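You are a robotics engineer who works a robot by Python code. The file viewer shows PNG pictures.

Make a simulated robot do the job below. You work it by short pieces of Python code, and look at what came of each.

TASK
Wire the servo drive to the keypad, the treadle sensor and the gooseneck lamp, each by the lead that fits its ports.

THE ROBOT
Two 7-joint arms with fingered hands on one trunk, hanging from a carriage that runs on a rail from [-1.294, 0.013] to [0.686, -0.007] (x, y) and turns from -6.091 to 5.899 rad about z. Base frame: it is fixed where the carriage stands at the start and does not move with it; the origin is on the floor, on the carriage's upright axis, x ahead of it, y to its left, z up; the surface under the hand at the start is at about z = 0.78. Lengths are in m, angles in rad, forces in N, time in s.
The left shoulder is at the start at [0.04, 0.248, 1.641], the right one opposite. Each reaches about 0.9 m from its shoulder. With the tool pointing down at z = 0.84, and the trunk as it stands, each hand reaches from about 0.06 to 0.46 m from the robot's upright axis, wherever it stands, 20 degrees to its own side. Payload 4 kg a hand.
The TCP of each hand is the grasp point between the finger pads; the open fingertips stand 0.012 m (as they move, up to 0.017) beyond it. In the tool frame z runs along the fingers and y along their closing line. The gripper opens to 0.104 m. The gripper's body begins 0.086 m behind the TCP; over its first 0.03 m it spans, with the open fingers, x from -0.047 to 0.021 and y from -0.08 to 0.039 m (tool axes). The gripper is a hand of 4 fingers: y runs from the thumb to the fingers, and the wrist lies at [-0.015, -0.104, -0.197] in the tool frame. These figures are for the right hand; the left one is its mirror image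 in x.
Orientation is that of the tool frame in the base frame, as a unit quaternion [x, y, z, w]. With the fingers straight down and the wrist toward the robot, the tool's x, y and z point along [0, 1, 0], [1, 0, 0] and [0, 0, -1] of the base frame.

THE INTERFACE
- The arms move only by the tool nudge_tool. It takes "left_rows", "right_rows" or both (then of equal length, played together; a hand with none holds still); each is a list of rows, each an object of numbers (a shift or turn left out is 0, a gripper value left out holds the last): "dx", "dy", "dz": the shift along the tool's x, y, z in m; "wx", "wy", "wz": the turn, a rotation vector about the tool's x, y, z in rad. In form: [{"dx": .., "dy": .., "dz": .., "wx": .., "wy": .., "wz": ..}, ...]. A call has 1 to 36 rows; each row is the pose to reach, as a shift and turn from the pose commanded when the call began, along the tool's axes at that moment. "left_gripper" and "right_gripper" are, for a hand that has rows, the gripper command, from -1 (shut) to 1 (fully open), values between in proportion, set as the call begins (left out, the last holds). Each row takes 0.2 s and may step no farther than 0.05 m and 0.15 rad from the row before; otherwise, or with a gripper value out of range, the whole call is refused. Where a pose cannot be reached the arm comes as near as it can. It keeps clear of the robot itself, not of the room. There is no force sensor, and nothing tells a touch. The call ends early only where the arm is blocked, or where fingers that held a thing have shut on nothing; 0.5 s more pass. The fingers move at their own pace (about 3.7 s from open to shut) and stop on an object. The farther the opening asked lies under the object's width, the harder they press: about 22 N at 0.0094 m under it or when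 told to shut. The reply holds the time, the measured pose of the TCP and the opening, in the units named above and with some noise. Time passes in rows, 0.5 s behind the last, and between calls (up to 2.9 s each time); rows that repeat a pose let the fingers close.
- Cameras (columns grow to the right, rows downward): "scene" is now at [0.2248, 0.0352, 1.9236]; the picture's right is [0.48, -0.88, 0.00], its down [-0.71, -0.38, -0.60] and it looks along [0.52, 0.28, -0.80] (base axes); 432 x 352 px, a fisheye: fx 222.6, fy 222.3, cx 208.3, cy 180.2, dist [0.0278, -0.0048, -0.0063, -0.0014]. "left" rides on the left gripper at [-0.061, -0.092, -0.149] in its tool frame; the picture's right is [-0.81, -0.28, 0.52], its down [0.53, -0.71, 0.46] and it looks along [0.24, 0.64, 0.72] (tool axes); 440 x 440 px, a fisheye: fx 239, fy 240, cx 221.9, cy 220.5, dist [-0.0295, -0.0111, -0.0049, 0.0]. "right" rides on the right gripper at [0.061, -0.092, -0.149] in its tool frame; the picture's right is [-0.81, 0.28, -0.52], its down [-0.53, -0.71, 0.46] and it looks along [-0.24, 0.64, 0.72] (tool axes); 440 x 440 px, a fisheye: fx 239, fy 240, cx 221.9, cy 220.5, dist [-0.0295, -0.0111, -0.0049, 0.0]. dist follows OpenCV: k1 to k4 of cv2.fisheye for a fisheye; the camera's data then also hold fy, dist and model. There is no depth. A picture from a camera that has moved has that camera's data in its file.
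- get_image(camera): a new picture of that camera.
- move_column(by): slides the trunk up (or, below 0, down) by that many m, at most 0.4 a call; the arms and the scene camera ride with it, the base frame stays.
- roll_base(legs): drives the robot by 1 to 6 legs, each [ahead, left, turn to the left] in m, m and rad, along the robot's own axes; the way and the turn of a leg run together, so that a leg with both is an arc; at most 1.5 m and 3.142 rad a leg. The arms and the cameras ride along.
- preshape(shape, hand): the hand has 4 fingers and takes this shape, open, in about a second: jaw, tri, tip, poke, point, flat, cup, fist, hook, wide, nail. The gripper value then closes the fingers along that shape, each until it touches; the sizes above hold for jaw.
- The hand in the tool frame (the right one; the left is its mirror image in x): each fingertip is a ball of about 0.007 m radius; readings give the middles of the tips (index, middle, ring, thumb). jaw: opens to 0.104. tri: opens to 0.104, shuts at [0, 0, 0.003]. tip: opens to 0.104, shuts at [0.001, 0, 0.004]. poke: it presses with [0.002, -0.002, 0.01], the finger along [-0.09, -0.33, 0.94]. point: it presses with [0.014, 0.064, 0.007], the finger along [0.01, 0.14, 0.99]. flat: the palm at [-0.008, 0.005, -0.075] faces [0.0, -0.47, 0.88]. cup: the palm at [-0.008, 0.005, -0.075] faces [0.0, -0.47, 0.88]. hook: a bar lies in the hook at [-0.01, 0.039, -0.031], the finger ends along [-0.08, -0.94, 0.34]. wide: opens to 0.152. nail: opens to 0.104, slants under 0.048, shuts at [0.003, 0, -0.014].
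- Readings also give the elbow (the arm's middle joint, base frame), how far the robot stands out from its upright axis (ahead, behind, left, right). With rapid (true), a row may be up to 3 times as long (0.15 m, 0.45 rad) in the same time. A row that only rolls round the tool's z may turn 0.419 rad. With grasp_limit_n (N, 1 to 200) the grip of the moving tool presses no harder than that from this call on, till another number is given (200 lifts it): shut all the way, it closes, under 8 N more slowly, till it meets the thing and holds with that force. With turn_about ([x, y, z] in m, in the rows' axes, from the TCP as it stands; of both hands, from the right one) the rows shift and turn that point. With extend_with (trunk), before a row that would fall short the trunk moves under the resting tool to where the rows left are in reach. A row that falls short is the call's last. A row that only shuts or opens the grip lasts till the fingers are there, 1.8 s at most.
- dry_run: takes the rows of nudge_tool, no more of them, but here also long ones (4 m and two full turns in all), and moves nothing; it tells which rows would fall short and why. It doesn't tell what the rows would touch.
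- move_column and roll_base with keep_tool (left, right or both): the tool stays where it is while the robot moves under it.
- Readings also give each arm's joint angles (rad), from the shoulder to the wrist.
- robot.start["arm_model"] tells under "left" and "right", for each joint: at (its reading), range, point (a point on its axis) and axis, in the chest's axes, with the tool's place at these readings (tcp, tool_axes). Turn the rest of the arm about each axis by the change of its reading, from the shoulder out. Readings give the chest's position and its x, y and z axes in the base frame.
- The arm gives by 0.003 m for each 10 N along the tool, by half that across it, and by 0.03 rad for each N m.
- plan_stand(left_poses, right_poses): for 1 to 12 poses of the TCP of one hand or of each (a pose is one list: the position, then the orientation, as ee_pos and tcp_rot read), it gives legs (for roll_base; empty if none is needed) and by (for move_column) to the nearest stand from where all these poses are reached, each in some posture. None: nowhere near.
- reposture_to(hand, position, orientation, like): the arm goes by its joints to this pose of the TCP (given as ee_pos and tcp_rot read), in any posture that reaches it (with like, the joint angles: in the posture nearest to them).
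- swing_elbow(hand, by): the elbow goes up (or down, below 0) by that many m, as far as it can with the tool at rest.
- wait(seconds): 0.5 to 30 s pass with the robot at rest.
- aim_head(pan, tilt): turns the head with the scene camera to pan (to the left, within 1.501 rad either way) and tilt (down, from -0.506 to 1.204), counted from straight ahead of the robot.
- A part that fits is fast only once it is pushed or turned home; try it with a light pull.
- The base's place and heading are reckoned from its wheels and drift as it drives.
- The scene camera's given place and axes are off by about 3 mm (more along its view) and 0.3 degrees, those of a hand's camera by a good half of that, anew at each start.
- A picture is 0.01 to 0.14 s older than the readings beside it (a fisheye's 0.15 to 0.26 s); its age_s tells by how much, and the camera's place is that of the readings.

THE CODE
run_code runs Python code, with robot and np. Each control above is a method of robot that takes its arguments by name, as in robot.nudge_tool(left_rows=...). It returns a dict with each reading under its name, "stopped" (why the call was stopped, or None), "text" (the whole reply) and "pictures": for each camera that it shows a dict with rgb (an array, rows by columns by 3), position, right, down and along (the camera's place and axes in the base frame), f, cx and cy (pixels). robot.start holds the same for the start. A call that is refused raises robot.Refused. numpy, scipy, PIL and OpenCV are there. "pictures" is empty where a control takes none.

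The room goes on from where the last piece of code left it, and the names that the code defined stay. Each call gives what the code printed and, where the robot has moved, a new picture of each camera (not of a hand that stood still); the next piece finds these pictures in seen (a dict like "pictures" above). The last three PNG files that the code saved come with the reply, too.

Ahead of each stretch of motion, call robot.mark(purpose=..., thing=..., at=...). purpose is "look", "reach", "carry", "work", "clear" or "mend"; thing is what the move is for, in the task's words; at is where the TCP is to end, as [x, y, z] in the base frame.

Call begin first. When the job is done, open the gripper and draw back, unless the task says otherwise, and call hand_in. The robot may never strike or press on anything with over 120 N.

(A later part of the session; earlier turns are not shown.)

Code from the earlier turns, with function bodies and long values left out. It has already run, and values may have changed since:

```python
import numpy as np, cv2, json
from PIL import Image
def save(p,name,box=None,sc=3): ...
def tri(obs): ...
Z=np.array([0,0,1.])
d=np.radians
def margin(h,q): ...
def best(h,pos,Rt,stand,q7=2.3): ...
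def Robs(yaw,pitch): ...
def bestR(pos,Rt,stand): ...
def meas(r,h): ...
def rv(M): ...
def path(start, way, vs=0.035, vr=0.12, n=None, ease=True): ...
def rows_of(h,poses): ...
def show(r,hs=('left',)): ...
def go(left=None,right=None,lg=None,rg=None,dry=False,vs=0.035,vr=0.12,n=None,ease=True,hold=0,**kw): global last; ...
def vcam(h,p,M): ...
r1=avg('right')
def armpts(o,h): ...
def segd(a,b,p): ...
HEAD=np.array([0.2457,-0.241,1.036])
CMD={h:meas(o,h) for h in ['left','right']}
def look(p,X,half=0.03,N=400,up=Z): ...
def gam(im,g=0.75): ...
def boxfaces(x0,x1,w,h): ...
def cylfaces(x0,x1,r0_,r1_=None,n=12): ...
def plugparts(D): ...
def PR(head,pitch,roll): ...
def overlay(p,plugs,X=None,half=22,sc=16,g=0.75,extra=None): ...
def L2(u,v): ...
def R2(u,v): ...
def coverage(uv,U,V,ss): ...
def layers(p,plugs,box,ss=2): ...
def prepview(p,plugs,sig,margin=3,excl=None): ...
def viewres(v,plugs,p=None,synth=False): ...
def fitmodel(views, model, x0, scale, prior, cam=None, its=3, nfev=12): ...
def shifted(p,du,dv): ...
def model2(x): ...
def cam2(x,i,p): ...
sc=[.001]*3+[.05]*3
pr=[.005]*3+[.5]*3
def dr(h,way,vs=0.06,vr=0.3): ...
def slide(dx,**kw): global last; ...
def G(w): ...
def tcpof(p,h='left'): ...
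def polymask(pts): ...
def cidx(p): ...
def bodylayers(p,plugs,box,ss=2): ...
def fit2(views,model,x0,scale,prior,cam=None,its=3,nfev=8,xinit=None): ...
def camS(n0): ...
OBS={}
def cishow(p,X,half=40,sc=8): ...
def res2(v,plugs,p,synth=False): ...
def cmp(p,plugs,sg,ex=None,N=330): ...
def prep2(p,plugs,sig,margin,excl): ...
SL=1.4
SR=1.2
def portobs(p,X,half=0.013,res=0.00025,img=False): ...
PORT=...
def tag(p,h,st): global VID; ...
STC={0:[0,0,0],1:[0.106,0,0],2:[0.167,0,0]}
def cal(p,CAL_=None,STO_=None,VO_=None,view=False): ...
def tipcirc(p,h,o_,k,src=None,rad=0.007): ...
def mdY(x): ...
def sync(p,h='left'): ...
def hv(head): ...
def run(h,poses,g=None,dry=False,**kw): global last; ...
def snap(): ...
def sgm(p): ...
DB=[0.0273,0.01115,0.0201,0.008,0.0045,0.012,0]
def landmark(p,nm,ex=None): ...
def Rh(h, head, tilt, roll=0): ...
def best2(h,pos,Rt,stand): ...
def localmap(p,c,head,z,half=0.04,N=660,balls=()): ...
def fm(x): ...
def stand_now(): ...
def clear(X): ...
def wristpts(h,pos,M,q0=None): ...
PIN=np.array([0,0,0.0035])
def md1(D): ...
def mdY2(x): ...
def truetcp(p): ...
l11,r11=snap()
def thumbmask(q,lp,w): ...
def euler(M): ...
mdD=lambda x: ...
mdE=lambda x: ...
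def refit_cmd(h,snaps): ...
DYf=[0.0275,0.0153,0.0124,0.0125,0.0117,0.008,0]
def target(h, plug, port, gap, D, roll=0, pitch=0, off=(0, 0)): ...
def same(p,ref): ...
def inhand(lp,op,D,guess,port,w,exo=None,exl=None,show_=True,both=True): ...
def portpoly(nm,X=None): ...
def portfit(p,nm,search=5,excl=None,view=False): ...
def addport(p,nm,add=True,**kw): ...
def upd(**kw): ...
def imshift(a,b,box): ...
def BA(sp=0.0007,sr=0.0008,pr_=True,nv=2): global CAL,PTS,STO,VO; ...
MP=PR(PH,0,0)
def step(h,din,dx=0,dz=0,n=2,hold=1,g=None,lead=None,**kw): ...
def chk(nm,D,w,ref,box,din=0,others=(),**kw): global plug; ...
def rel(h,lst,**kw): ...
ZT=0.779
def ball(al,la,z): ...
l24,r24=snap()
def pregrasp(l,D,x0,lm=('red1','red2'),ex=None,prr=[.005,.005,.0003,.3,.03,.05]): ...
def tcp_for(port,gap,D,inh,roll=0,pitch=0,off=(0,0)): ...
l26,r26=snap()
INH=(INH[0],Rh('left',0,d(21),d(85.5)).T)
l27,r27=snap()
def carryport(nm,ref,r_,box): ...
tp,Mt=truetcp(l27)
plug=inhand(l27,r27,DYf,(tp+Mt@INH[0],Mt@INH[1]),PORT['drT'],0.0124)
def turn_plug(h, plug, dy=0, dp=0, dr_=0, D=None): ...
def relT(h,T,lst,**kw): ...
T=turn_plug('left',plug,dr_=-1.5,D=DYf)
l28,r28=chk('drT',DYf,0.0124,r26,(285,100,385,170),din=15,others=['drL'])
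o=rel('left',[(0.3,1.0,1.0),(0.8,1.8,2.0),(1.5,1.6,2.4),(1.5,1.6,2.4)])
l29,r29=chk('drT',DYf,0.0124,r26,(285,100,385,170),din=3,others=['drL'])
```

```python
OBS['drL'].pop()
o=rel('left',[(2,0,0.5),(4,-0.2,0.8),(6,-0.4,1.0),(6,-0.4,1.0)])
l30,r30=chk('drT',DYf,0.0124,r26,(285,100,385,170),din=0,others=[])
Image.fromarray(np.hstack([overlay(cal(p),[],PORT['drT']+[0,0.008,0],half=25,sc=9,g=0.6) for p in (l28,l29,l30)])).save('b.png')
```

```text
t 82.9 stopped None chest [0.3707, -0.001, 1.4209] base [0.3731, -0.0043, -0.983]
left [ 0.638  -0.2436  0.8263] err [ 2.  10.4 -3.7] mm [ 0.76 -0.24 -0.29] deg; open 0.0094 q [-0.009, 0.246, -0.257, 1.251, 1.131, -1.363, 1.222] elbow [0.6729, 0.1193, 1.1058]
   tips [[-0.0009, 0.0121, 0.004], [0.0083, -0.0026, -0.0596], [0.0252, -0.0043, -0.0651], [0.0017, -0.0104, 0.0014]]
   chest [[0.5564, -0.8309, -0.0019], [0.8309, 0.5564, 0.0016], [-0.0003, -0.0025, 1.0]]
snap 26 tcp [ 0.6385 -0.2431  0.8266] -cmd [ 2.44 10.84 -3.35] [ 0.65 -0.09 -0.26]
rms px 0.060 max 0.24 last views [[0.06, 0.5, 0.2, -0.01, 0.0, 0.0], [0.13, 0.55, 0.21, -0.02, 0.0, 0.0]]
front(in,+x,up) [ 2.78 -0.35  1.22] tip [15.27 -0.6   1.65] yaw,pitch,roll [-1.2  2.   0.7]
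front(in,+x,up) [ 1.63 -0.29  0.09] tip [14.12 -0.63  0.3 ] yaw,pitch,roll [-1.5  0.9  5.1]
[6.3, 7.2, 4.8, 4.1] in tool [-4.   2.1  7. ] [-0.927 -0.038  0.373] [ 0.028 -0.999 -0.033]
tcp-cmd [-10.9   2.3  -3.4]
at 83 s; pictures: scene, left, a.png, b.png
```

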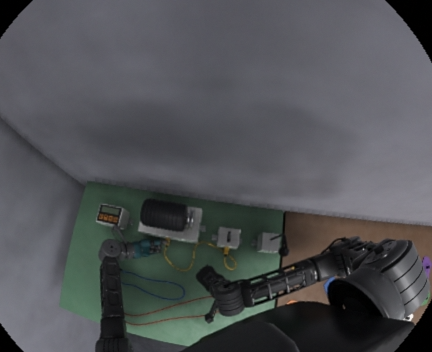

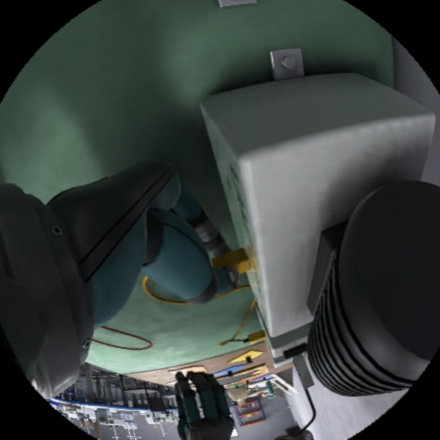

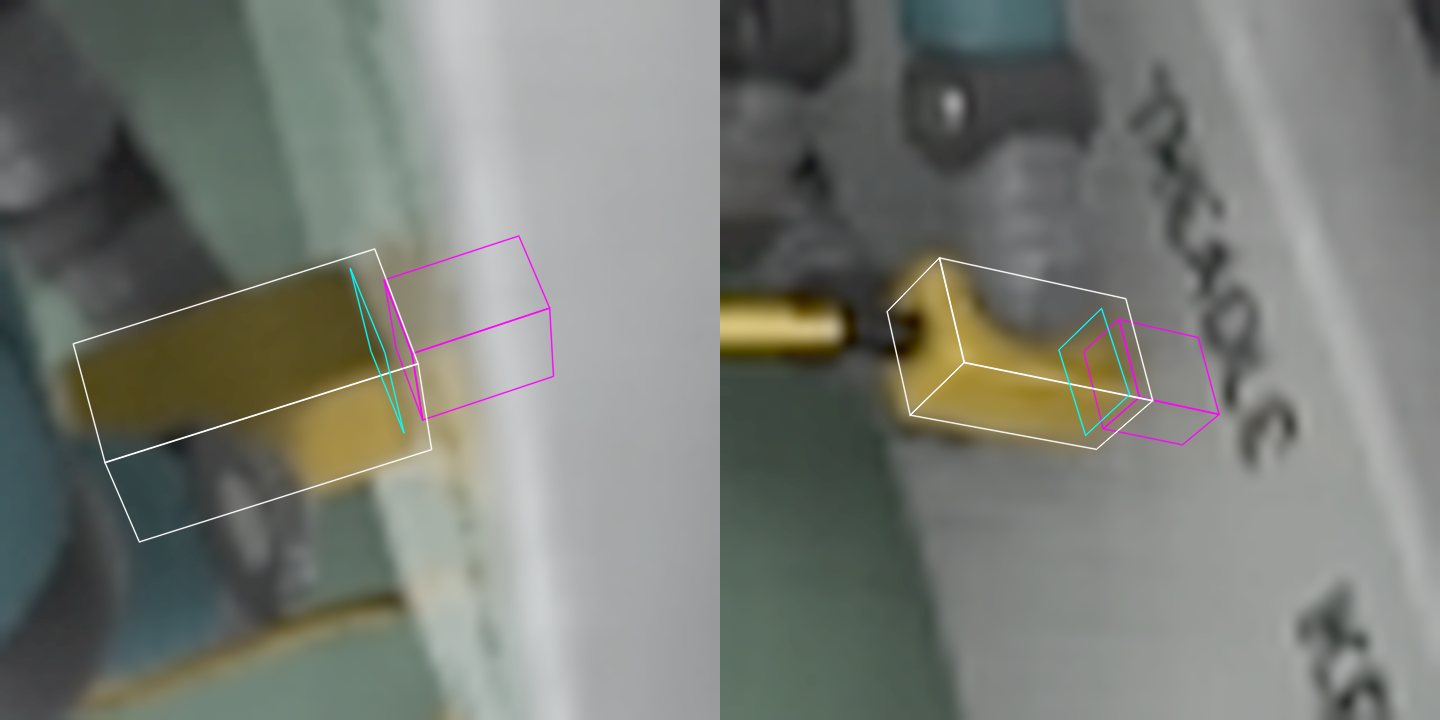

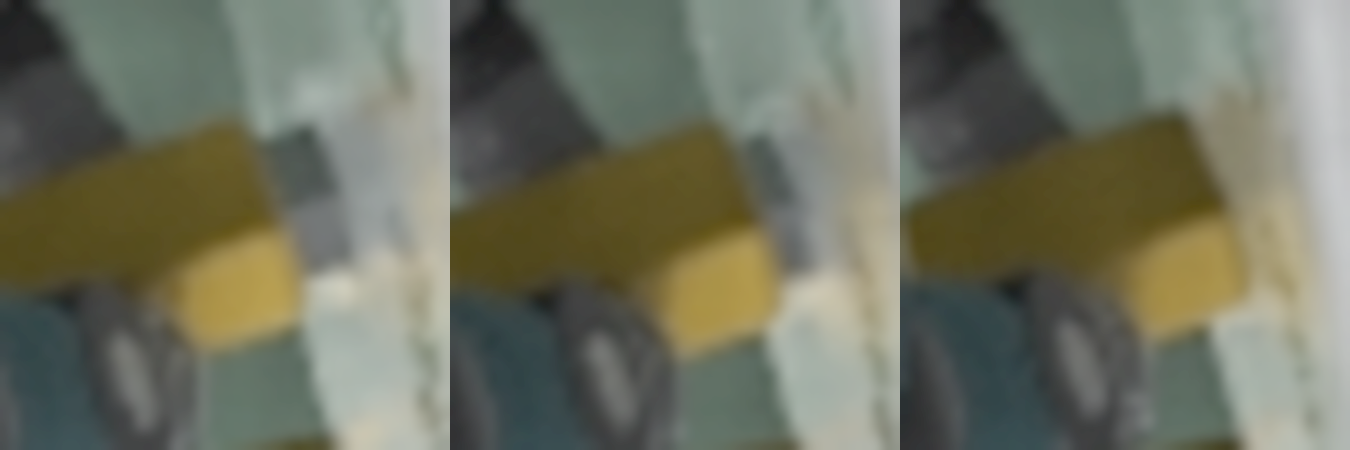

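```python
o=rel('left',[(-5,0.8,-1.5),(-10,1.6,-3),(-13.5,2.1,-4),(-16,2.4,-4.6),(-16,2.4,-4.6)])
l31,r31=chk('drT',DYf,0.0124,r26,(285,100,385,170),din=-2,others=[],show_=False)
Image.fromarray(np.hstack([overlay(cal(p),[],PORT['drT']+[0,0.008,0],half=25,sc=9,g=0.6) for p in (l30,l31,r31)])).save('b.png')
```

```text
t 84.4 stopped None chest [0.3706, -0.0037, 1.4204] base [0.3731, -0.0043, -0.983]
left [ 0.6382 -0.2396  0.8254] err [-0.4 -1.6  0. ] mm [-0.21 -0.07 -0.08] deg; open 0.0107 q [-0.031, 0.253, -0.246, 1.262, 1.143, -1.354, 1.203] elbow [0.6726, 0.1266, 1.1057]
   tips [[-0.001, 0.0108, 0.0037], [0.0083, -0.0026, -0.0596], [0.0249, -0.0028, -0.0657], [-0.0015, -0.013, 0.003]]
   chest [[0.5562, -0.8311, 0.0003], [0.8311, 0.5562, -0.0002], [0.0, 0.0003, 1.0]]
snap 27 tcp [ 0.6376 -0.2404  0.8249] -cmd [-0.97 -2.42 -0.46] [-0.24 -0.02 -0.04]
rms px 0.060 max 0.24 last views [[0.25, 0.54, 0.18, -0.02, 0.01, 0.01], [-0.97, 0.1, 0.24, -0.01, -0.02, -0.01]]
front(in,+x,up) [2.63 0.17 1.36] tip [15.13  0.04  1.6 ] yaw,pitch,roll [-0.6  1.1  1.3]
front(in,+x,up) [ 0.86 -0.36 -1.48] tip [13.28 -0.45 -2.88] yaw,pitch,roll [-0.4 -6.4  8.8]
[6.9, 6.9, 4.8, 3.9] in tool [-6.5  0.3  6.9] [-0.928  0.05   0.369] [-0.04  -0.999  0.035]
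tcp-cmd [ 2.4 -0.9 -0.5]
at 84 s; pictures: scene, right, left, b.png
```

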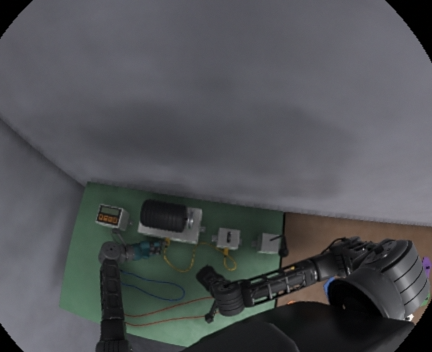

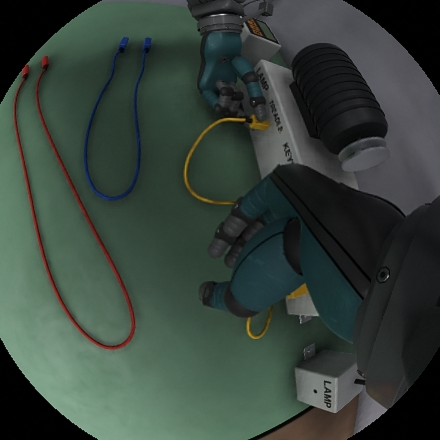

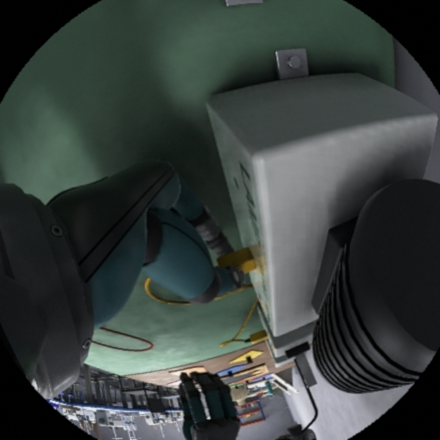

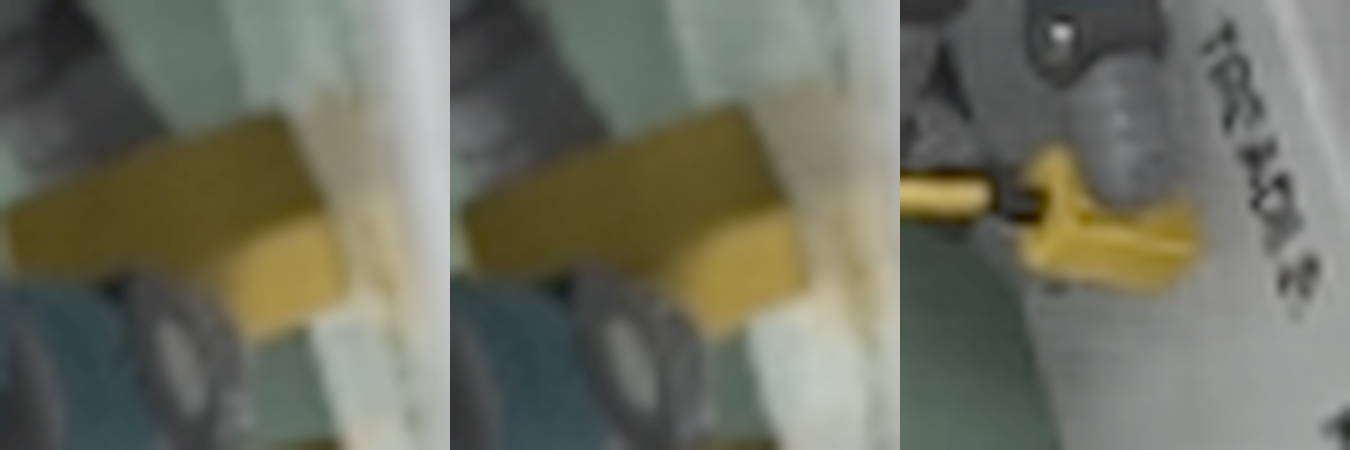

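```python
robot.mark(purpose="clear",thing="yellow lead's plug at the drive",at=[0.683,-0.21,0.846])
o=rel('left',[(3,-0.5,1.0),(3,-0.5,1.2),(3,-0.5,1.2)],g=G(0.021))
p0,M0=CMD['left']
o=go(left=[(p0+[0.022,0.007,0.0015],M0),(p0+[0.045,0.032,0.02],M0)],vs=0.018)
b2=np.array([0.8307,-0.0933,ZT+0.010])
for tt,ph in ((25,-6),(25,-3)):
    M=Rh('left',d(-2),d(tt),d(ph));g0=b2-hv(d(-2))[0]*0.005+Z*0.0015-M@PIN
    dr('left',[([0.76,-0.14,0.87],Rh('left',d(-50),d(24),d(40))),(g0+Z*0.03,M),(g0,M)],vr=0.15)
    q_,W=wristpts('left',g0,M,[0,0,0,1.3,-0.5,-1.7,2.7]);print(np.round(q_,2),clear(W),W[1].mean(0))
```

```text
t 85.6 stopped None chest [0.3707, -0.0034, 1.4204] base [0.3731, -0.0043, -0.983]
left [ 0.6367 -0.2419  0.8262] err [-1.4 -0.9 -0.4] mm [-0.17  0.    0.08] deg; open 0.0235 q [-0.028, 0.25, -0.25, 1.26, 1.141, -1.354, 1.206] elbow [0.6707, 0.1263, 1.1052]
   tips [[-0.0017, 0.0169, 0.004], [0.0082, -0.0044, -0.0531], [0.0255, -0.0062, -0.0603], [-0.0008, -0.018, 0.0026]]
   chest [[0.5562, -0.831, 0.0], [0.831, 0.5562, 0.0], [0.0, 0.0, 1.0]]
t 86.8 stopped None chest [0.3707, -0.0033, 1.4204] base [0.373, -0.0043, -0.983]
left [ 0.6831 -0.2102  0.8465] err [ 0.  -1.2 -0.1] mm [-0.15 -0.11  0.1 ] deg; open 0.0233 q [-0.061, 0.34, -0.18, 1.326, 1.204, -1.431, 1.189] elbow [0.693, 0.1507, 1.111]
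   tips [[-0.0017, 0.0169, 0.004], [0.0086, -0.0043, -0.0469], [0.0253, -0.0065, -0.056], [0.0001, -0.0178, 0.0024]]
["left joints allow a turn about the tool's z of: [1.92, -1.222]"]
16 rows: every row is in reach
[-0.05 -0.04 -0.16  1.29 -0.71 -1.8   2.85] motor 0.027 boxes 0.045 lamp 0.414 [ 0.7229 -0.2108  0.9543]
16 rows: every row is in reach
[-0.09 -0.04 -0.14  1.35 -0.69 -1.76  2.85] motor 0.036 boxes 0.055 lamp 0.414 [ 0.7232 -0.202   0.9605]
at 87 s; pictures: scene, left
```

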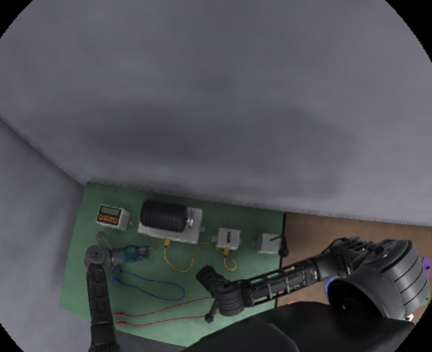

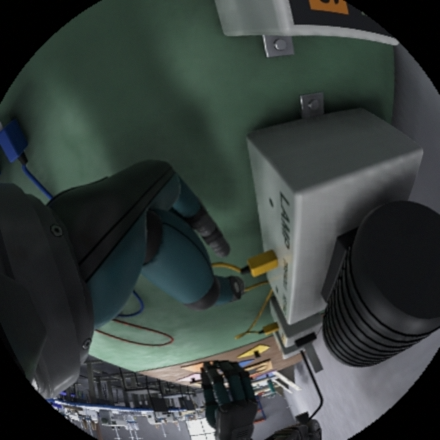

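```python
vs_=[(cal(l26,view=True),SL,None),(cal(r31,view=True),SR,None),(cal(l24,view=True),SL,None)]
BL={}
for nm,x0 in (('blue1',[0.835,-0.052,0.789,d(-4),0,0]),('blue2',[0.8307,-0.0933,0.789,d(-2),0,0])):
    x,sd,e=fit2(vs_,md1(DB),x0,sc,[.005,.005,.002,.3,.1,.2]);print(nm,e,x[:3],np.degrees(x[3:]));BL[nm]=x
x=BL['blue2'];a,lt=hv(x[3]);M=Rh('left',x[3],d(25),d(-5));g0=np.array([x[0],x[1],ZT+0.0122])-a*0.005-M@PIN
LW=[([0.77,-0.135,0.87],Rh('left',d(-48),d(24),d(38))),(g0+Z*0.03,M)]
poses=path(CMD['left'],LW,vs=0.03,vr=0.12)+[(g0+Z*z,M) for z in (0.022,0.012,0.005,0.001,0,0)]
robot.mark(purpose="reach",thing="blue lead's first plug",at=[float(v) for v in g0])
if abs(x[0]-0.831)<0.004 and abs(x[1]+0.093)<0.004 and run('left',poses,dry=True):
    o=run('left',poses);print(o['chest axes'])
    l32,r32=snap()
    exB=polymask([(190,240),(213,256),(218,269),(228,272),(240,272),(246,280),(246,298),(190,315)])
    x=pregrasp(l32,DB,x,ex=exB)
```

```text
blue1 [3.0, 4.3, 3.0] [ 0.8273 -0.0494  0.7876] [-8.2179 -0.0772  0.8323]
blue2 [4.5, 3.9, 4.3] [ 0.831  -0.0933  0.7865] [-1.2853  3.1703 -0.0674]
28 every row is in reach
t 92.9 stopped None chest [0.3707, -0.0035, 1.42] base [0.373, -0.0043, -0.983]
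left [ 0.8234 -0.0962  0.7947] err [-1.1 -2.7  0.3] mm [-0.34 -0.25 -0.16] deg; open 0.0233 q [-0.066, -0.024, -0.166, 1.321, -0.682, -1.798, 2.868] elbow [0.5936, 0.0867, 1.0939]
   tips [[-0.0017, 0.0169, 0.004], [0.0086, -0.0043, -0.0469], [0.0253, -0.0065, -0.056], [0.0001, -0.0178, 0.0024]]
[[0.5562, -0.831, 0.0001], [0.831, 0.5562, 0.0], [0.0, 0.0001, 1.0]]
snap 28 tcp [ 0.8231 -0.0939  0.7937] -cmd [-1.34 -0.43 -0.71] [-0.37 -0.09  0.03]
red1 shift [ 1.26 -0.04] [6.2]
red2 shift [ 5.13 -2.47] [6.1]
rms px 0.209 max 2.34 last views [[-1.04, -0.11, 0.16, 0.0, -0.03, -0.01], [-2.08, 1.04, -0.2, -0.01, -0.04, -0.0]]
[4.9] [ 0.8275 -0.0914  0.7864] [ 0.1321 -0.9935  1.0393] tcp-cmd [-3.8 -0.7 -1. ]
tip 0 [-3.2 14.2  5.5]
tip 3 [ -6.3 -20.3   3.4]
at 93 s; pictures: scene, left, a.png
```

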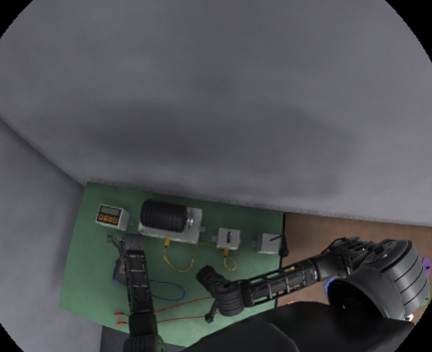

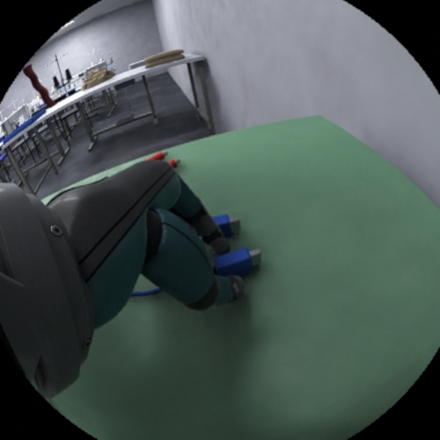

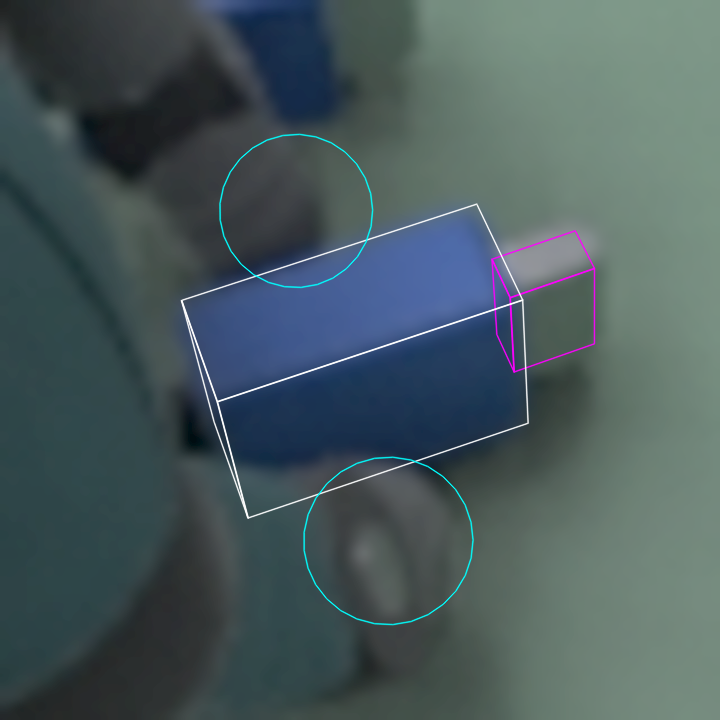

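```python
OBS['red1'].pop();OBS['red2'].pop();upd(pr_=False)
g1=g0+lt*0.0018-Z*0.0006
o=run('left',[(g1,M)]*3,g=-1)
robot.mark(purpose="carry",thing="blue lead's first plug to the keypad",at=[0.889,-0.243,0.825])
LW=[(g1+Z*0.02,M),([0.84,-0.105,0.85],Rh('left',d(-35),d(25),d(30))),([0.865,-0.14,0.86],Rh('left',d(-75),d(25),d(62)))]
RW=[(CMD['right'][0]+[0,0.0,0.01],CMD['right'][1])]
poses=path(CMD['left'],LW,vs=0.02,vr=0.12)
if run('left',poses,dry=True): o=run('left',poses)
Pp=armpts(o,'right');print(Pp[3],Pp[5]);print([round(segd(Pp[3]+[s,0,0],Pp[5]+[s,0,0],HEAD),3) for s in (0,0.05,0.1,0.15,0.21,0.25)])
print('head',tri([(cal(l11,view=True),(341,427)),(cal(r1,view=True),(243,427))]),'knee',tri([(cal(l11,view=True),(372,397)),(cal(r1,view=True),(269,425))]))
save(l11,'b.png',box=(300,370,400,440),sc=6)
```

```text
rms px 0.060 max 0.24 last views [[0.25, 0.54, 0.18, -0.02, 0.01, 0.01], [-0.97, 0.1, 0.24, -0.0, -0.02, -0.01]]
t 93.9 stopped None chest [0.3706, -0.0034, 1.42] base [0.373, -0.0043, -0.983]
left [ 0.8242 -0.0922  0.7952] err [-0.3 -0.5  1.4] mm [-0.34 -0.14 -0.15] deg; open 0.0116 q [-0.072, -0.023, -0.164, 1.326, -0.682, -1.796, 2.864] elbow [0.594, 0.0897, 1.0955]
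   tips [[-0.002, 0.01, 0.0024], [0.0094, -0.0048, -0.0478], [0.0255, -0.0069, -0.0573], [-0.0003, -0.0114, 0.0017]]
18 every row is in reach
t 98.2 stopped None chest [0.3706, -0.0033, 1.4207] base [0.373, -0.0043, -0.983]
left [ 0.8641 -0.1401  0.8603] err [-0.9 -0.1  0.3] mm [-0.11  0.03  0.17] deg; open 0.0082 q [-0.264, 0.651, -0.026, 1.534, 1.178, -1.093, 1.377] elbow [0.7418, 0.2439, 1.1629]
   tips [[-0.001, 0.0097, 0.0037], [0.0086, -0.0016, -0.0594], [0.0257, -0.0036, -0.0661], [-0.0011, -0.0103, 0.002]]
[ 0.0721 -0.2368  1.1219] [ 0.3975 -0.1033  1.0934]
[np.float64(0.101), np.float64(0.092), np.float64(0.086), np.float64(0.085), np.float64(0.093), np.float64(0.115)]
head (array([ 0.2459, -0.2449,  1.0323]), [array([-0.1,  0. ]), array([ 0.1, -0. ])]) knee (array([ 0.2387, -0.3009,  1.0182]), [array([ 0.5, -0. ]), array([-0.5,  0.1])])
at 98 s; pictures: scene, left, b.png
```

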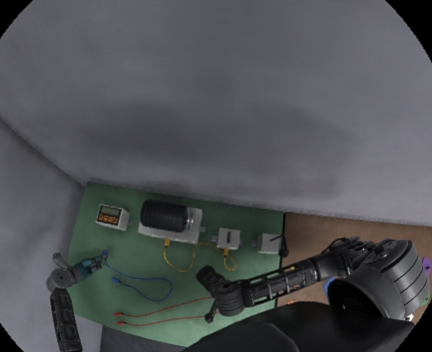

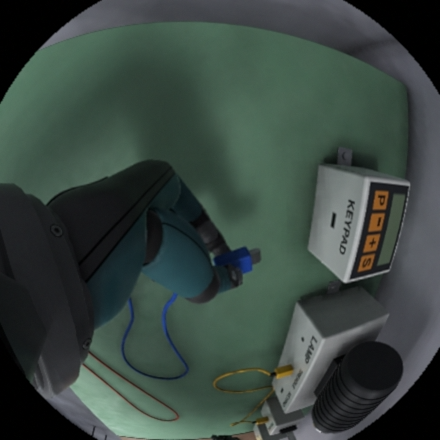

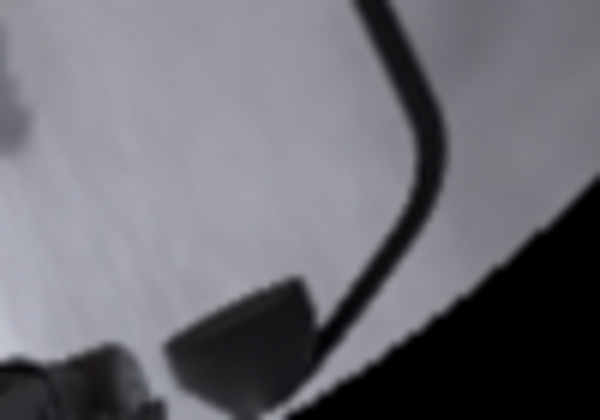

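```python
HEAD=np.array([0.2459,-0.2449,1.033])
l33,r33=snap()
o=robot.move_column(by=0.06,keep_tool='left');last=o;show(o,('left','right'))
Pp=armpts(o,'right');cl=min(segd(Pp[3]+[s,0,0],Pp[5]+[s,0,0],HEAD) for s in np.arange(0,0.27,0.02));print(cl)
if cl>0.13:
    o=slide(0.26,keep_tool='left');STAND=4;STC[4]=[0.63,0,0]
```

```text
snap 29 tcp [ 0.8648 -0.1405  0.8592] -cmd [-0.18 -0.48 -0.79] [-0.09 -0.19  0.08]
t 99.7 stopped None chest [0.3714, -0.0031, 1.4798] base [0.373, -0.0043, -0.983]
left [ 0.8647 -0.1406  0.8589] err [-0.3 -0.6 -1.1] mm [-0.01 -0.12  0.26] deg; open 0.0081 q [-0.168, 0.576, -0.096, 1.3, 1.185, -1.012, 1.23] elbow [0.7334, 0.208, 1.2078]
   tips [[-0.001, 0.0097, 0.0037], [0.0086, -0.0016, -0.0594], [0.0257, -0.0036, -0.0661], [-0.0011, -0.0096, 0.002]]
right [ 0.4471 -0.122   0.9357] err [-0.2  0.1 59.8] mm [-0.05  0.1  -0.12] deg; open 0.0207 q [-0.063, 0.501, -1.346, 2.08, -0.29, -1.391, 1.079] elbow [0.0715, -0.2372, 1.1823]
   tips [[0.0056, 0.0174, 0.0046], [-0.01, 0.017, 0.0036], [-0.0269, 0.0181, 0.0], [-0.0002, -0.018, 0.0034]]
0.1465058767192304
t 105.7 stopped None chest [0.6261, -0.0063, 1.4813] base [0.6232, -0.0061, -0.98]
left [ 0.8574 -0.1419  0.8599] err [0. 0. 0.] mm [0. 0. 0.] deg; open 0.0081 q [-0.593, 0.332, -0.253, 1.798, 0.628, -0.829, 1.646] elbow [0.8536, 0.2786, 1.2076]
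   tips [[-0.001, 0.0097, 0.0037], [0.0086, -0.0016, -0.0594], [0.0257, -0.0036, -0.0661], [-0.0004, -0.01, 0.0022]]
right [ 0.7    -0.1252  0.9372] err [0. 0. 0.] mm [0. 0. 0.] deg; open 0.0207 q [-0.063, 0.501, -1.346, 2.082, -0.29, -1.393, 1.079] elbow [0.3252, -0.2398, 1.1823]
   tips [[0.0056, 0.0174, 0.0046], [-0.01, 0.017, 0.0036], [-0.0269, 0.0181, 0.0], [-0.0002, -0.018, 0.0034]]
head pan, tilt: [-0.45, 1.197]
at 106 s; pictures: scene, right, left
```

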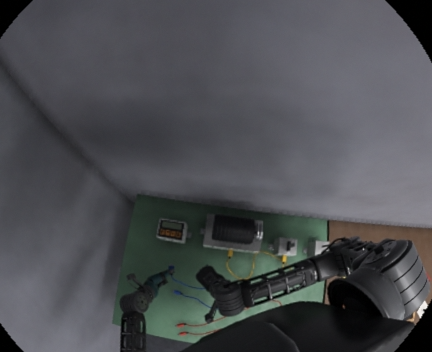

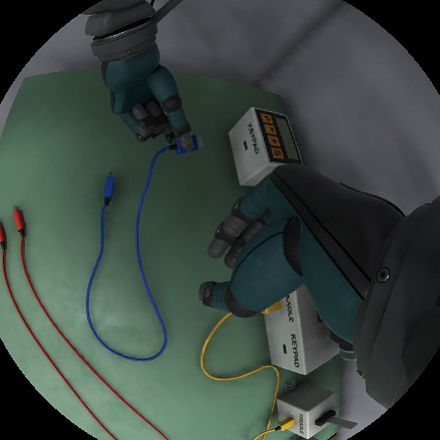

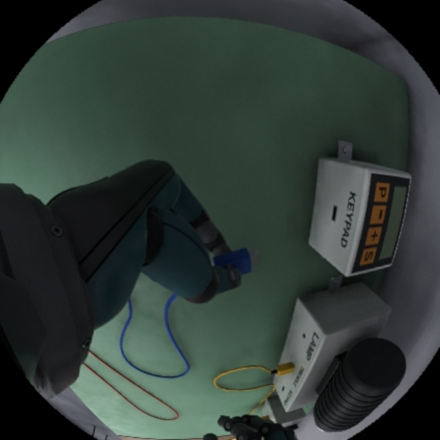

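```python
l34,r34=snap()
for n in ('kp','drL'): addport(l34,n)
for n in ('kp','drK'): addport(r34,n)
landmark(r34,'red2')
upd()
refit_cmd('left',[l34]);refit_cmd('right',[r34])
exLB=polymask([(190,245),(211,255),(214,263),(224,263),(229,262),(236,264),(242,270),(244,280),(244,298),(190,315)])
tp,Mt=truetcp(l34);INH=(np.array([-0.003,0.0,0.007]),Rh('left',0,d(25),d(86)).T)
ql,qr=cal(l34,view=True),cal(r34,view=True);exR=thumbmask(qr,l34,0.0105)
x0=list(tp+Mt@INH[0])+list(euler(Mt@INH[1]))+[0.0273,0.019,0.0108]
mdD=lambda x:[(x[:3],PR(*x[3:6]),list(x[6:9])+[0.009,0.0135,0.0045,0])]
xa,sd,e=fit2([(ql,SL,exLB),(qr,SR,exR)],mdD,x0,sc+[.001]*3,pr+[.002]*3);print(e,xa[:3],np.degrees(xa[3:6]),xa[6:]*1000)
xc,sd,e=fitmodel([(ql,(0.9,1.4),exLB),(qr,(0.6,1.2),exR)],mdE,list(xa)+[0.009,0.0135,0.0045],sc+[.001]*6,pr+[.001]*6);print(e,xc[:3],np.degrees(xc[3:6]),xc[6:]*1000,np.degrees(x0[3:6]))
Image.fromarray(np.vstack([np.hstack([overlay(q,m,half=32,sc=9,g=0.5) for q in (ql,qr)]) for m in (mdD(xa),mdE(xc))])).save('a.png')
```

```text
snap 30 tcp [ 0.8578 -0.1422  0.8576] -cmd [ 0.38 -0.34 -2.29] [-0.14 -0.09 -0.1 ]
kp left [334.   212.84] shift [ 0.46 -0.37] contrast,res [112.3   4.8]
drL left [303.63 335.39] shift [ 0.58 -0.66] contrast,res [119.7   2.7]
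kp right [245.1  145.09] shift [ 0.38 -0.08] contrast,res [95.9  6.9]
drK right [284.28 348.59] shift [0.46 0.71] contrast,res [129.9   7.6]
red2 shift [-0.77  0.3 ] [1.5]
rms px 0.060 max 0.24 last views [[-0.43, 0.67, -0.37, -0.02, -0.01, 0.01], [-0.13, -0.33, 1.05, 0.0, 0.0, -0.0]]
left [-0.38  0.76  0.24  0.01  0.07  0.  ] sd [0.38 0.39 0.49 0.07 0.06 0.06]
right [ 1.34 -0.02  3.5   0.03 -0.02  0.01] sd [0.41 0.53 0.47 0.07 0.06 0.05]
kp [ 0.8835 -0.263   0.8247] [0.6 0.8 0.7]
drL [ 0.7085 -0.2617  0.824 ] [0.7 0.7 0.6]
drT [ 0.6334 -0.2611  0.8241] [0.8 0.7 0.6]
trd [ 0.4024 -0.2587  0.8238] [0.9 0.8 0.6]
lamp [ 0.2425 -0.2567  0.8243] [1.2 1.1 0.8]
drK [ 0.5579 -0.2601  0.8241] [0.8 0.7 0.6]
cmd frame [-0.0698 -0.045  -0.0491] resid [[0.0, 0.0, 0.0]]
cmd frame [ 0.0337 -0.0002  0.0724] resid [[0.0, 0.0, 0.0]]
[2.3, 3.8] [ 0.8564 -0.1475  0.8574] [-75.8533  -0.4211  16.1141] [27.5176 18.2678 10.6133]
[2.2, 2.9] [ 0.8566 -0.1476  0.857 ] [-77.1353   1.7416  19.2014] [26.5367 17.862  10.6829  9.1888 13.8163  4.6639] [-75.0495   0.2131  24.0972]
at 106 s; pictures: a.png
```

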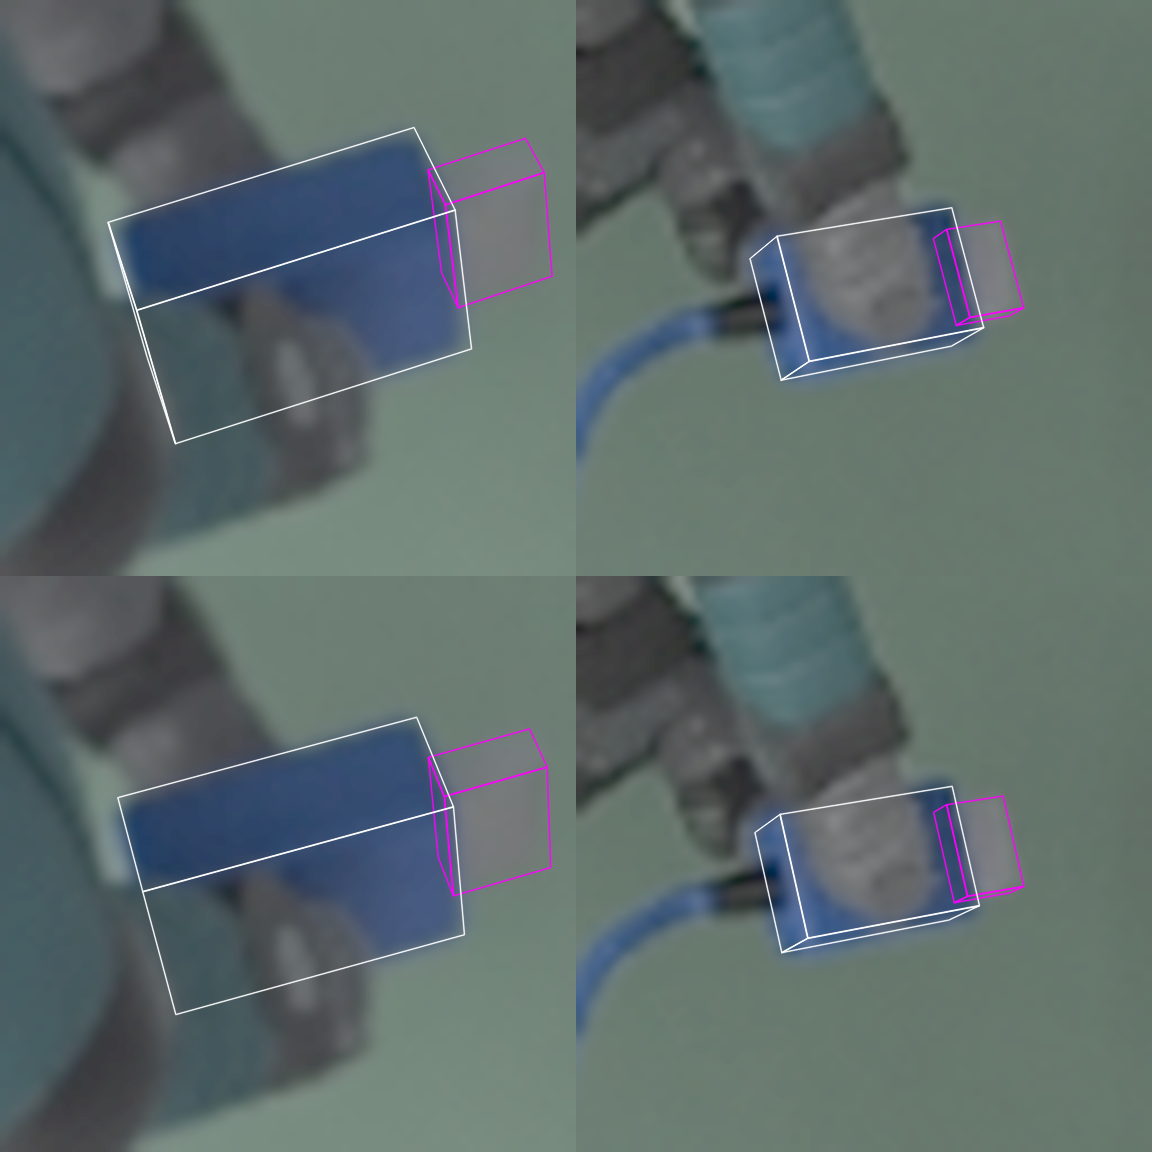

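```python
DBf=[0.027,0.0195,0.0107,0.009,0.0136,0.0045,0]
xm=(xa[:3]+xc[:3])/2;INH=(Mt.T@(xm-tp),Rh('left',0,d(26),d(83)).T);print(INH[0])
T=tcp_for(PORT['kp'],0.009+0.008,DBf,INH)
RW=[([0.675,-0.125,0.855],Robs(d(-35),d(15)))]
LW=[(T[0]+[0,0.022,0.008],T[1]),T]
o_=go(left=LW,right=RW,vs=0.02,vr=0.1,dry=True)
if 'every row is in reach' in o_:
    o=go(left=LW,right=RW,vs=0.02,vr=0.1,hold=2)
    l35,r35=snap();print(o['chest axes'])
    addport(l35,'kp',search=3);addport(r35,'kp',search=3)
    upd(pr_=False)
    tp,Mt=truetcp(l35)
    plug=inhand(l35,r35,DBf,(tp+Mt@INH[0],Mt@INH[1]),PORT['kp'],0.0105,exl=exLB);print((tp-CMD['left'][0])@MP*1000)
```

```text
[-0.0039 -0.0002  0.0045]
7 rows: every row is in reach
left fingertips at the last pose, as now bent (base frame): [[0.885, -0.229, 0.816], [0.936, -0.193, 0.834], [0.935, -0.176, 0.836], [0.884, -0.228, 0.836]]
right fingertips at the last pose, as now bent (base frame): [[0.691, -0.129, 0.846], [0.681, -0.143, 0.846], [0.673, -0.158, 0.85], [0.66, -0.115, 0.856]]
t 107.5 stopped None chest [0.6261, -0.0061, 1.4818] base [0.6233, -0.0061, -0.98]
left [ 0.8858 -0.2261  0.8269] err [-0.3  0.9  2.2] mm [ 0.22  0.1  -0.06] deg; open 0.0081 q [-0.037, 0.284, -0.349, 1.114, 1.237, -1.122, 1.122] elbow [0.9341, 0.1278, 1.1671]
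   tips [[-0.001, 0.0097, 0.0037], [0.0086, -0.0016, -0.0594], [0.0257, -0.0036, -0.0661], [-0.0004, -0.01, 0.0022]]
right [ 0.6751 -0.1256  0.8533] err [ 0.1 -0.6 -1.7] mm [-0.18  0.14 -0.08] deg; open 0.0207 q [-0.066, 0.524, -1.375, 1.854, -0.326, -1.148, 1.138] elbow [0.3199, -0.2401, 1.1846]
   tips [[0.0056, 0.0174, 0.0046], [-0.01, 0.017, 0.0036], [-0.0269, 0.0181, 0.0], [-0.0002, -0.018, 0.0034]]
["left joints allow a turn about the tool's z of: [1.396, -0.873]", "right joints allow a turn about the tool's z of: [1.745, -4.538]"]
snap 31 tcp [ 0.8856 -0.2262  0.8258] -cmd [-0.53  0.78  1.08] [ 0.17  0.13 -0.06]
[[0.5529, -0.8333, -0.0001], [0.8333, 0.5529, 0.0001], [0.0, -0.0002, 1.0]]
kp left [268.95 249.54] shift [ 0.08 -1.36] contrast,res [63.1  3.9]
kp right [276.17 108.23] shift [-0.67  0.87] contrast,res [66.3  5.3]
rms px 0.060 max 0.24 last views [[-0.05, 0.45, -0.05, -0.01, -0.0, 0.0], [0.59, -0.59, -0.46, 0.02, 0.02, 0.0]]
front(in,+x,up) [-18.2   -2.34   1.78] tip [-9.2  -2.4   1.98] yaw,pitch,roll [-0.4  1.3  0.2]
front(in,+x,up) [-18.24  -1.65   1.54] tip [-9.24 -1.64  1.75] yaw,pitch,roll [0.1 1.3 2.4]
[2.4, 2.3, 3.3, 2.9] in tool [-3.4  0.4  5.7] [-0.899 -0.026  0.437] [-0.02  -0.995 -0.098]
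[-0.9593 -0.8446  1.4033]
at 108 s; pictures: scene, right, left, a.png
```

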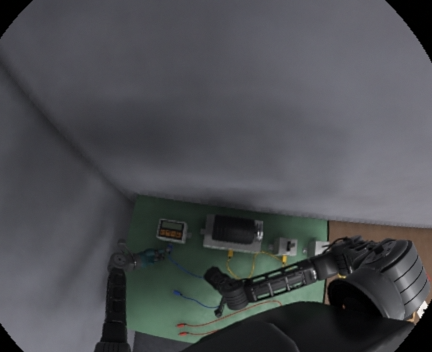

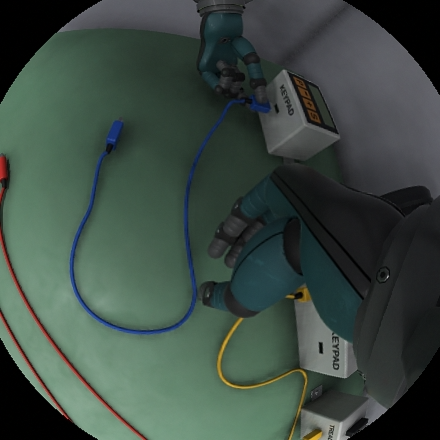

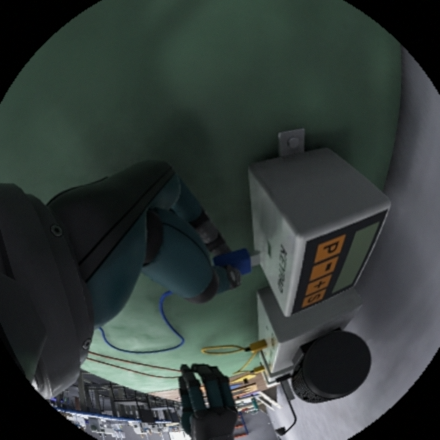

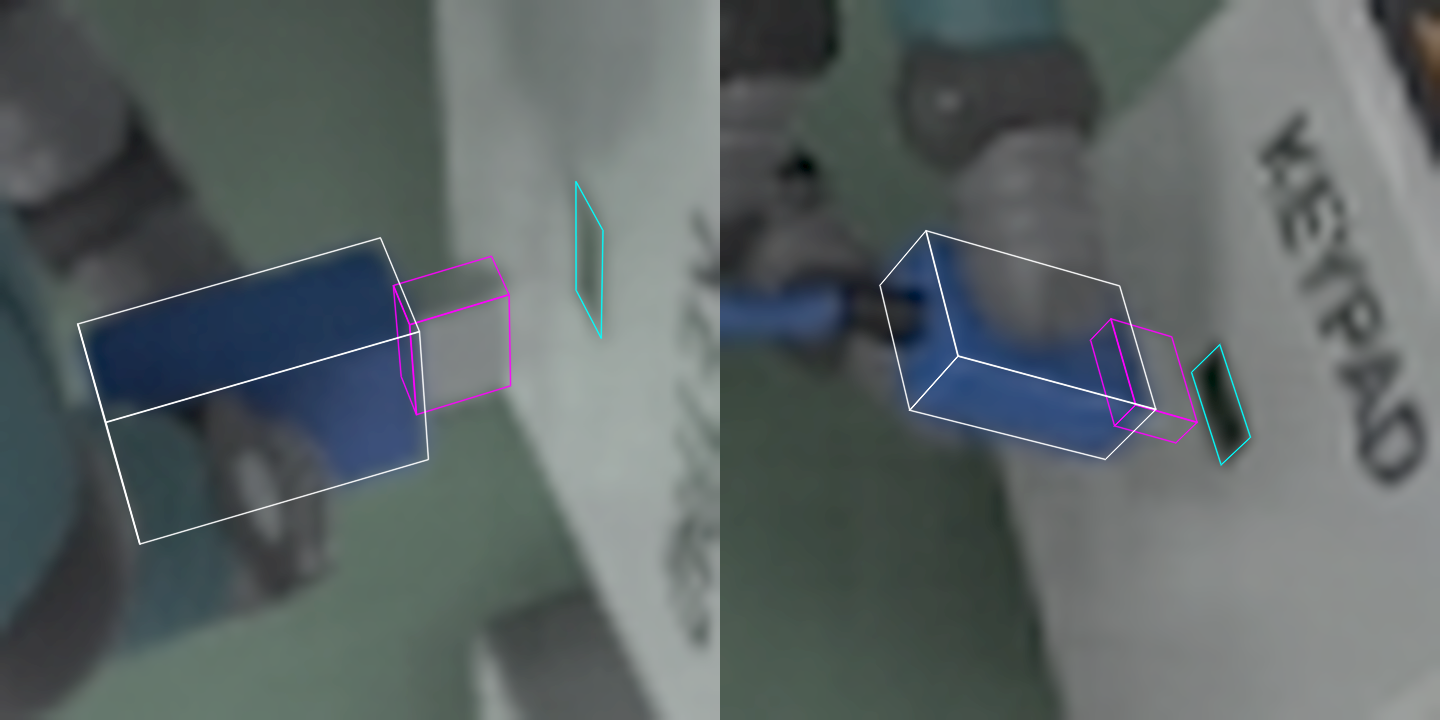

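```python
robot.mark(purpose="work",thing="blue lead's plug into the keypad's port",at=[0.888,-0.245,0.824])
T=turn_plug('left',plug,dp=-0.8,dr_=-0.5,D=DBf)
o=relT('left',T,[(3,1.2,-1.1),(5.5,2.0,-1.9),(5.5,2.0,-1.9),(5.5,2.0,-1.9)])
l36,r36=snap();addport(l36,'kp',search=2);BOXK=(283,75,340,160);carryport('kp',r35,r36,BOXK);upd(pr_=False)
plug=inhand(l36,r36,DBf,(plug[0]+[0.002,-0.0055,-0.0019],plug[1]),PORT['kp'],0.0105,exl=exLB);print((truetcp(l36)[0]-CMD['left'][0])@MP*1000)
```

```text
t 108.4 stopped None chest [0.6261, -0.0062, 1.4818] base [0.6233, -0.0061, -0.98]
left [ 0.888  -0.232   0.8237] err [-0.1  0.5  0.5] mm [ 0.11 -0.06 -0.21] deg; open 0.0081 q [-0.007, 0.274, -0.354, 1.075, 1.236, -1.129, 1.124] elbow [0.9312, 0.1178, 1.1663]
   tips [[-0.001, 0.0097, 0.0037], [0.0086, -0.0016, -0.0594], [0.0257, -0.0036, -0.0661], [-0.0004, -0.01, 0.0022]]
   chest [[0.5529, -0.8333, 0.0], [0.8333, 0.5529, 0.0], [0.0, 0.0, 1.0]]
snap 32 tcp [ 0.8885 -0.2318  0.8221] -cmd [ 0.46  0.66 -1.03] [ 0.06 -0.13 -0.15]
kp left [264.02 256.93] shift [-0.31 -1.3 ] contrast,res [57.9  3.7]
view shift (array([ 0.1707, -0.1122], dtype=float32), 0.995723520480223)
rms px 0.060 max 0.24 last views [[0.23, 0.64, -0.14, -0.01, 0.0, 0.0], [0.02, -0.37, -0.2, 0.01, 0.0, -0.0]]
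front(in,+x,up) [-12.55   0.66  -1.42] tip [-3.55  0.72 -1.28] yaw,pitch,roll [ 0.4  0.9 -0.3]
front(in,+x,up) [-12.47   0.84  -1.36] tip [-3.48  0.72 -1.1 ] yaw,pitch,roll [-0.8  1.7  0.8]
[2.3, 2.4, 3.1, 3.4] in tool [-3.4  0.3  5.8] [-0.9   -0.037  0.435] [-0.015 -0.993 -0.116]
[-0.6235  0.0342 -0.4377]
at 108 s; pictures: scene, left, a.png
```

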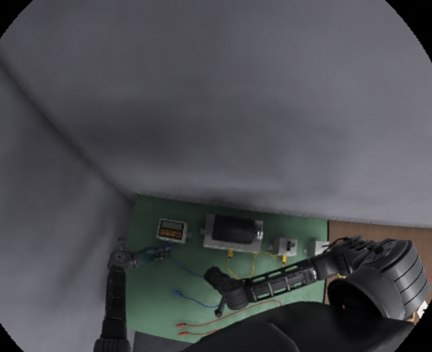

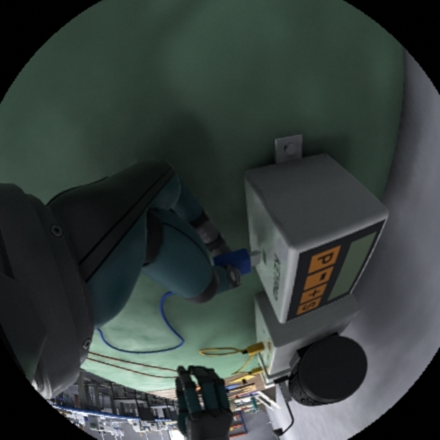

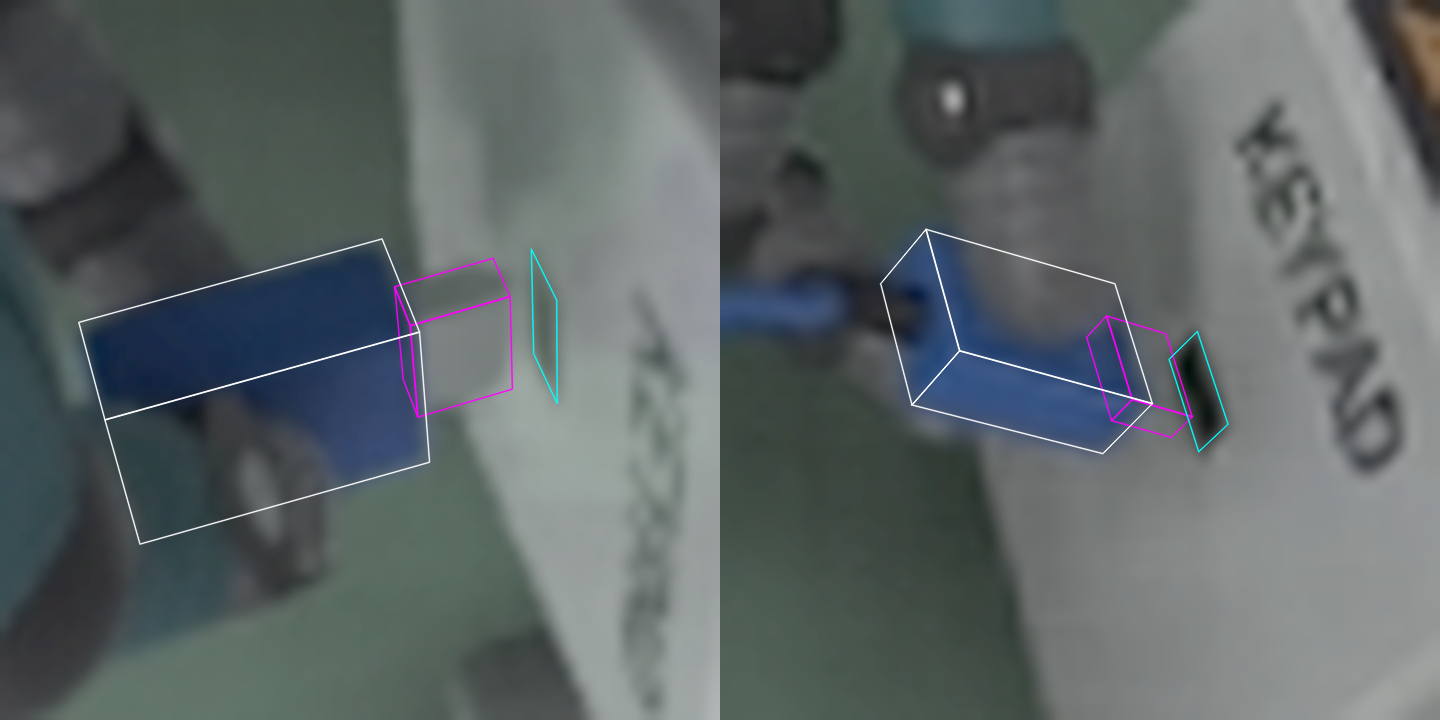

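```python
o=rel('left',[(1,-0.7,1.1),(2.2,-0.7,1.1),(4,-0.7,1.1),(6,-0.8,1.4),(8,-1.0,2.0),(9.5,-1.2,2.4),(9.5,-1.2,2.4)])
def chk2(nm,D,w,ref,box,din,**kw):
    l,r_=chk(nm,D,w,ref,box,din=din,**kw);return l,r_
l37,r37=chk('kp',DBf,0.0105,r35,BOXK,din=7,exl=exLB)
```

```text
t 110.0 stopped None chest [0.6247, -0.0057, 1.482] base [0.6233, -0.0061, -0.98]
left [ 0.8869 -0.238   0.8263] err [0.1 4.  0.7] mm [ 0.43 -0.17 -0.12] deg; open 0.0081 q [0.007, 0.267, -0.36, 1.07, 1.225, -1.133, 1.141] elbow [0.9322, 0.1121, 1.1657]
   tips [[-0.001, 0.0097, 0.0037], [0.0086, -0.0016, -0.0594], [0.0257, -0.0036, -0.0661], [-0.0004, -0.01, 0.0022]]
   chest [[0.5529, -0.8332, -0.0006], [0.8332, 0.5529, 0.0004], [0.0, -0.0007, 1.0]]
snap 33 tcp [ 0.8881 -0.2386  0.8242] -cmd [ 1.35  3.34 -1.33] [ 0.35 -0.07 -0.13]
rms px 0.060 max 0.24 last views [[0.06, -0.4, -0.22, 0.01, 0.0, -0.0], [-0.25, 0.13, 0.13, -0.0, -0.01, -0.0]]
front(in,+x,up) [-6.55  0.42 -0.17] tip [ 2.45  0.39 -0.  ] yaw,pitch,roll [-0.2  1.1  0.7]
front(in,+x,up) [-6.94  0.17 -0.33] tip [ 2.05 -0.02 -0.29] yaw,pitch,roll [-1.2  0.3 -0.2]
[1.9, 2.4, 2.9, 2.6] in tool [-2.3  0.4  5.7] [-0.896 -0.033  0.444] [-0.02  -0.993 -0.113]
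tcp-cmd [-3.3  1.3 -1.3]
at 110 s; pictures: scene, left, a.png
```

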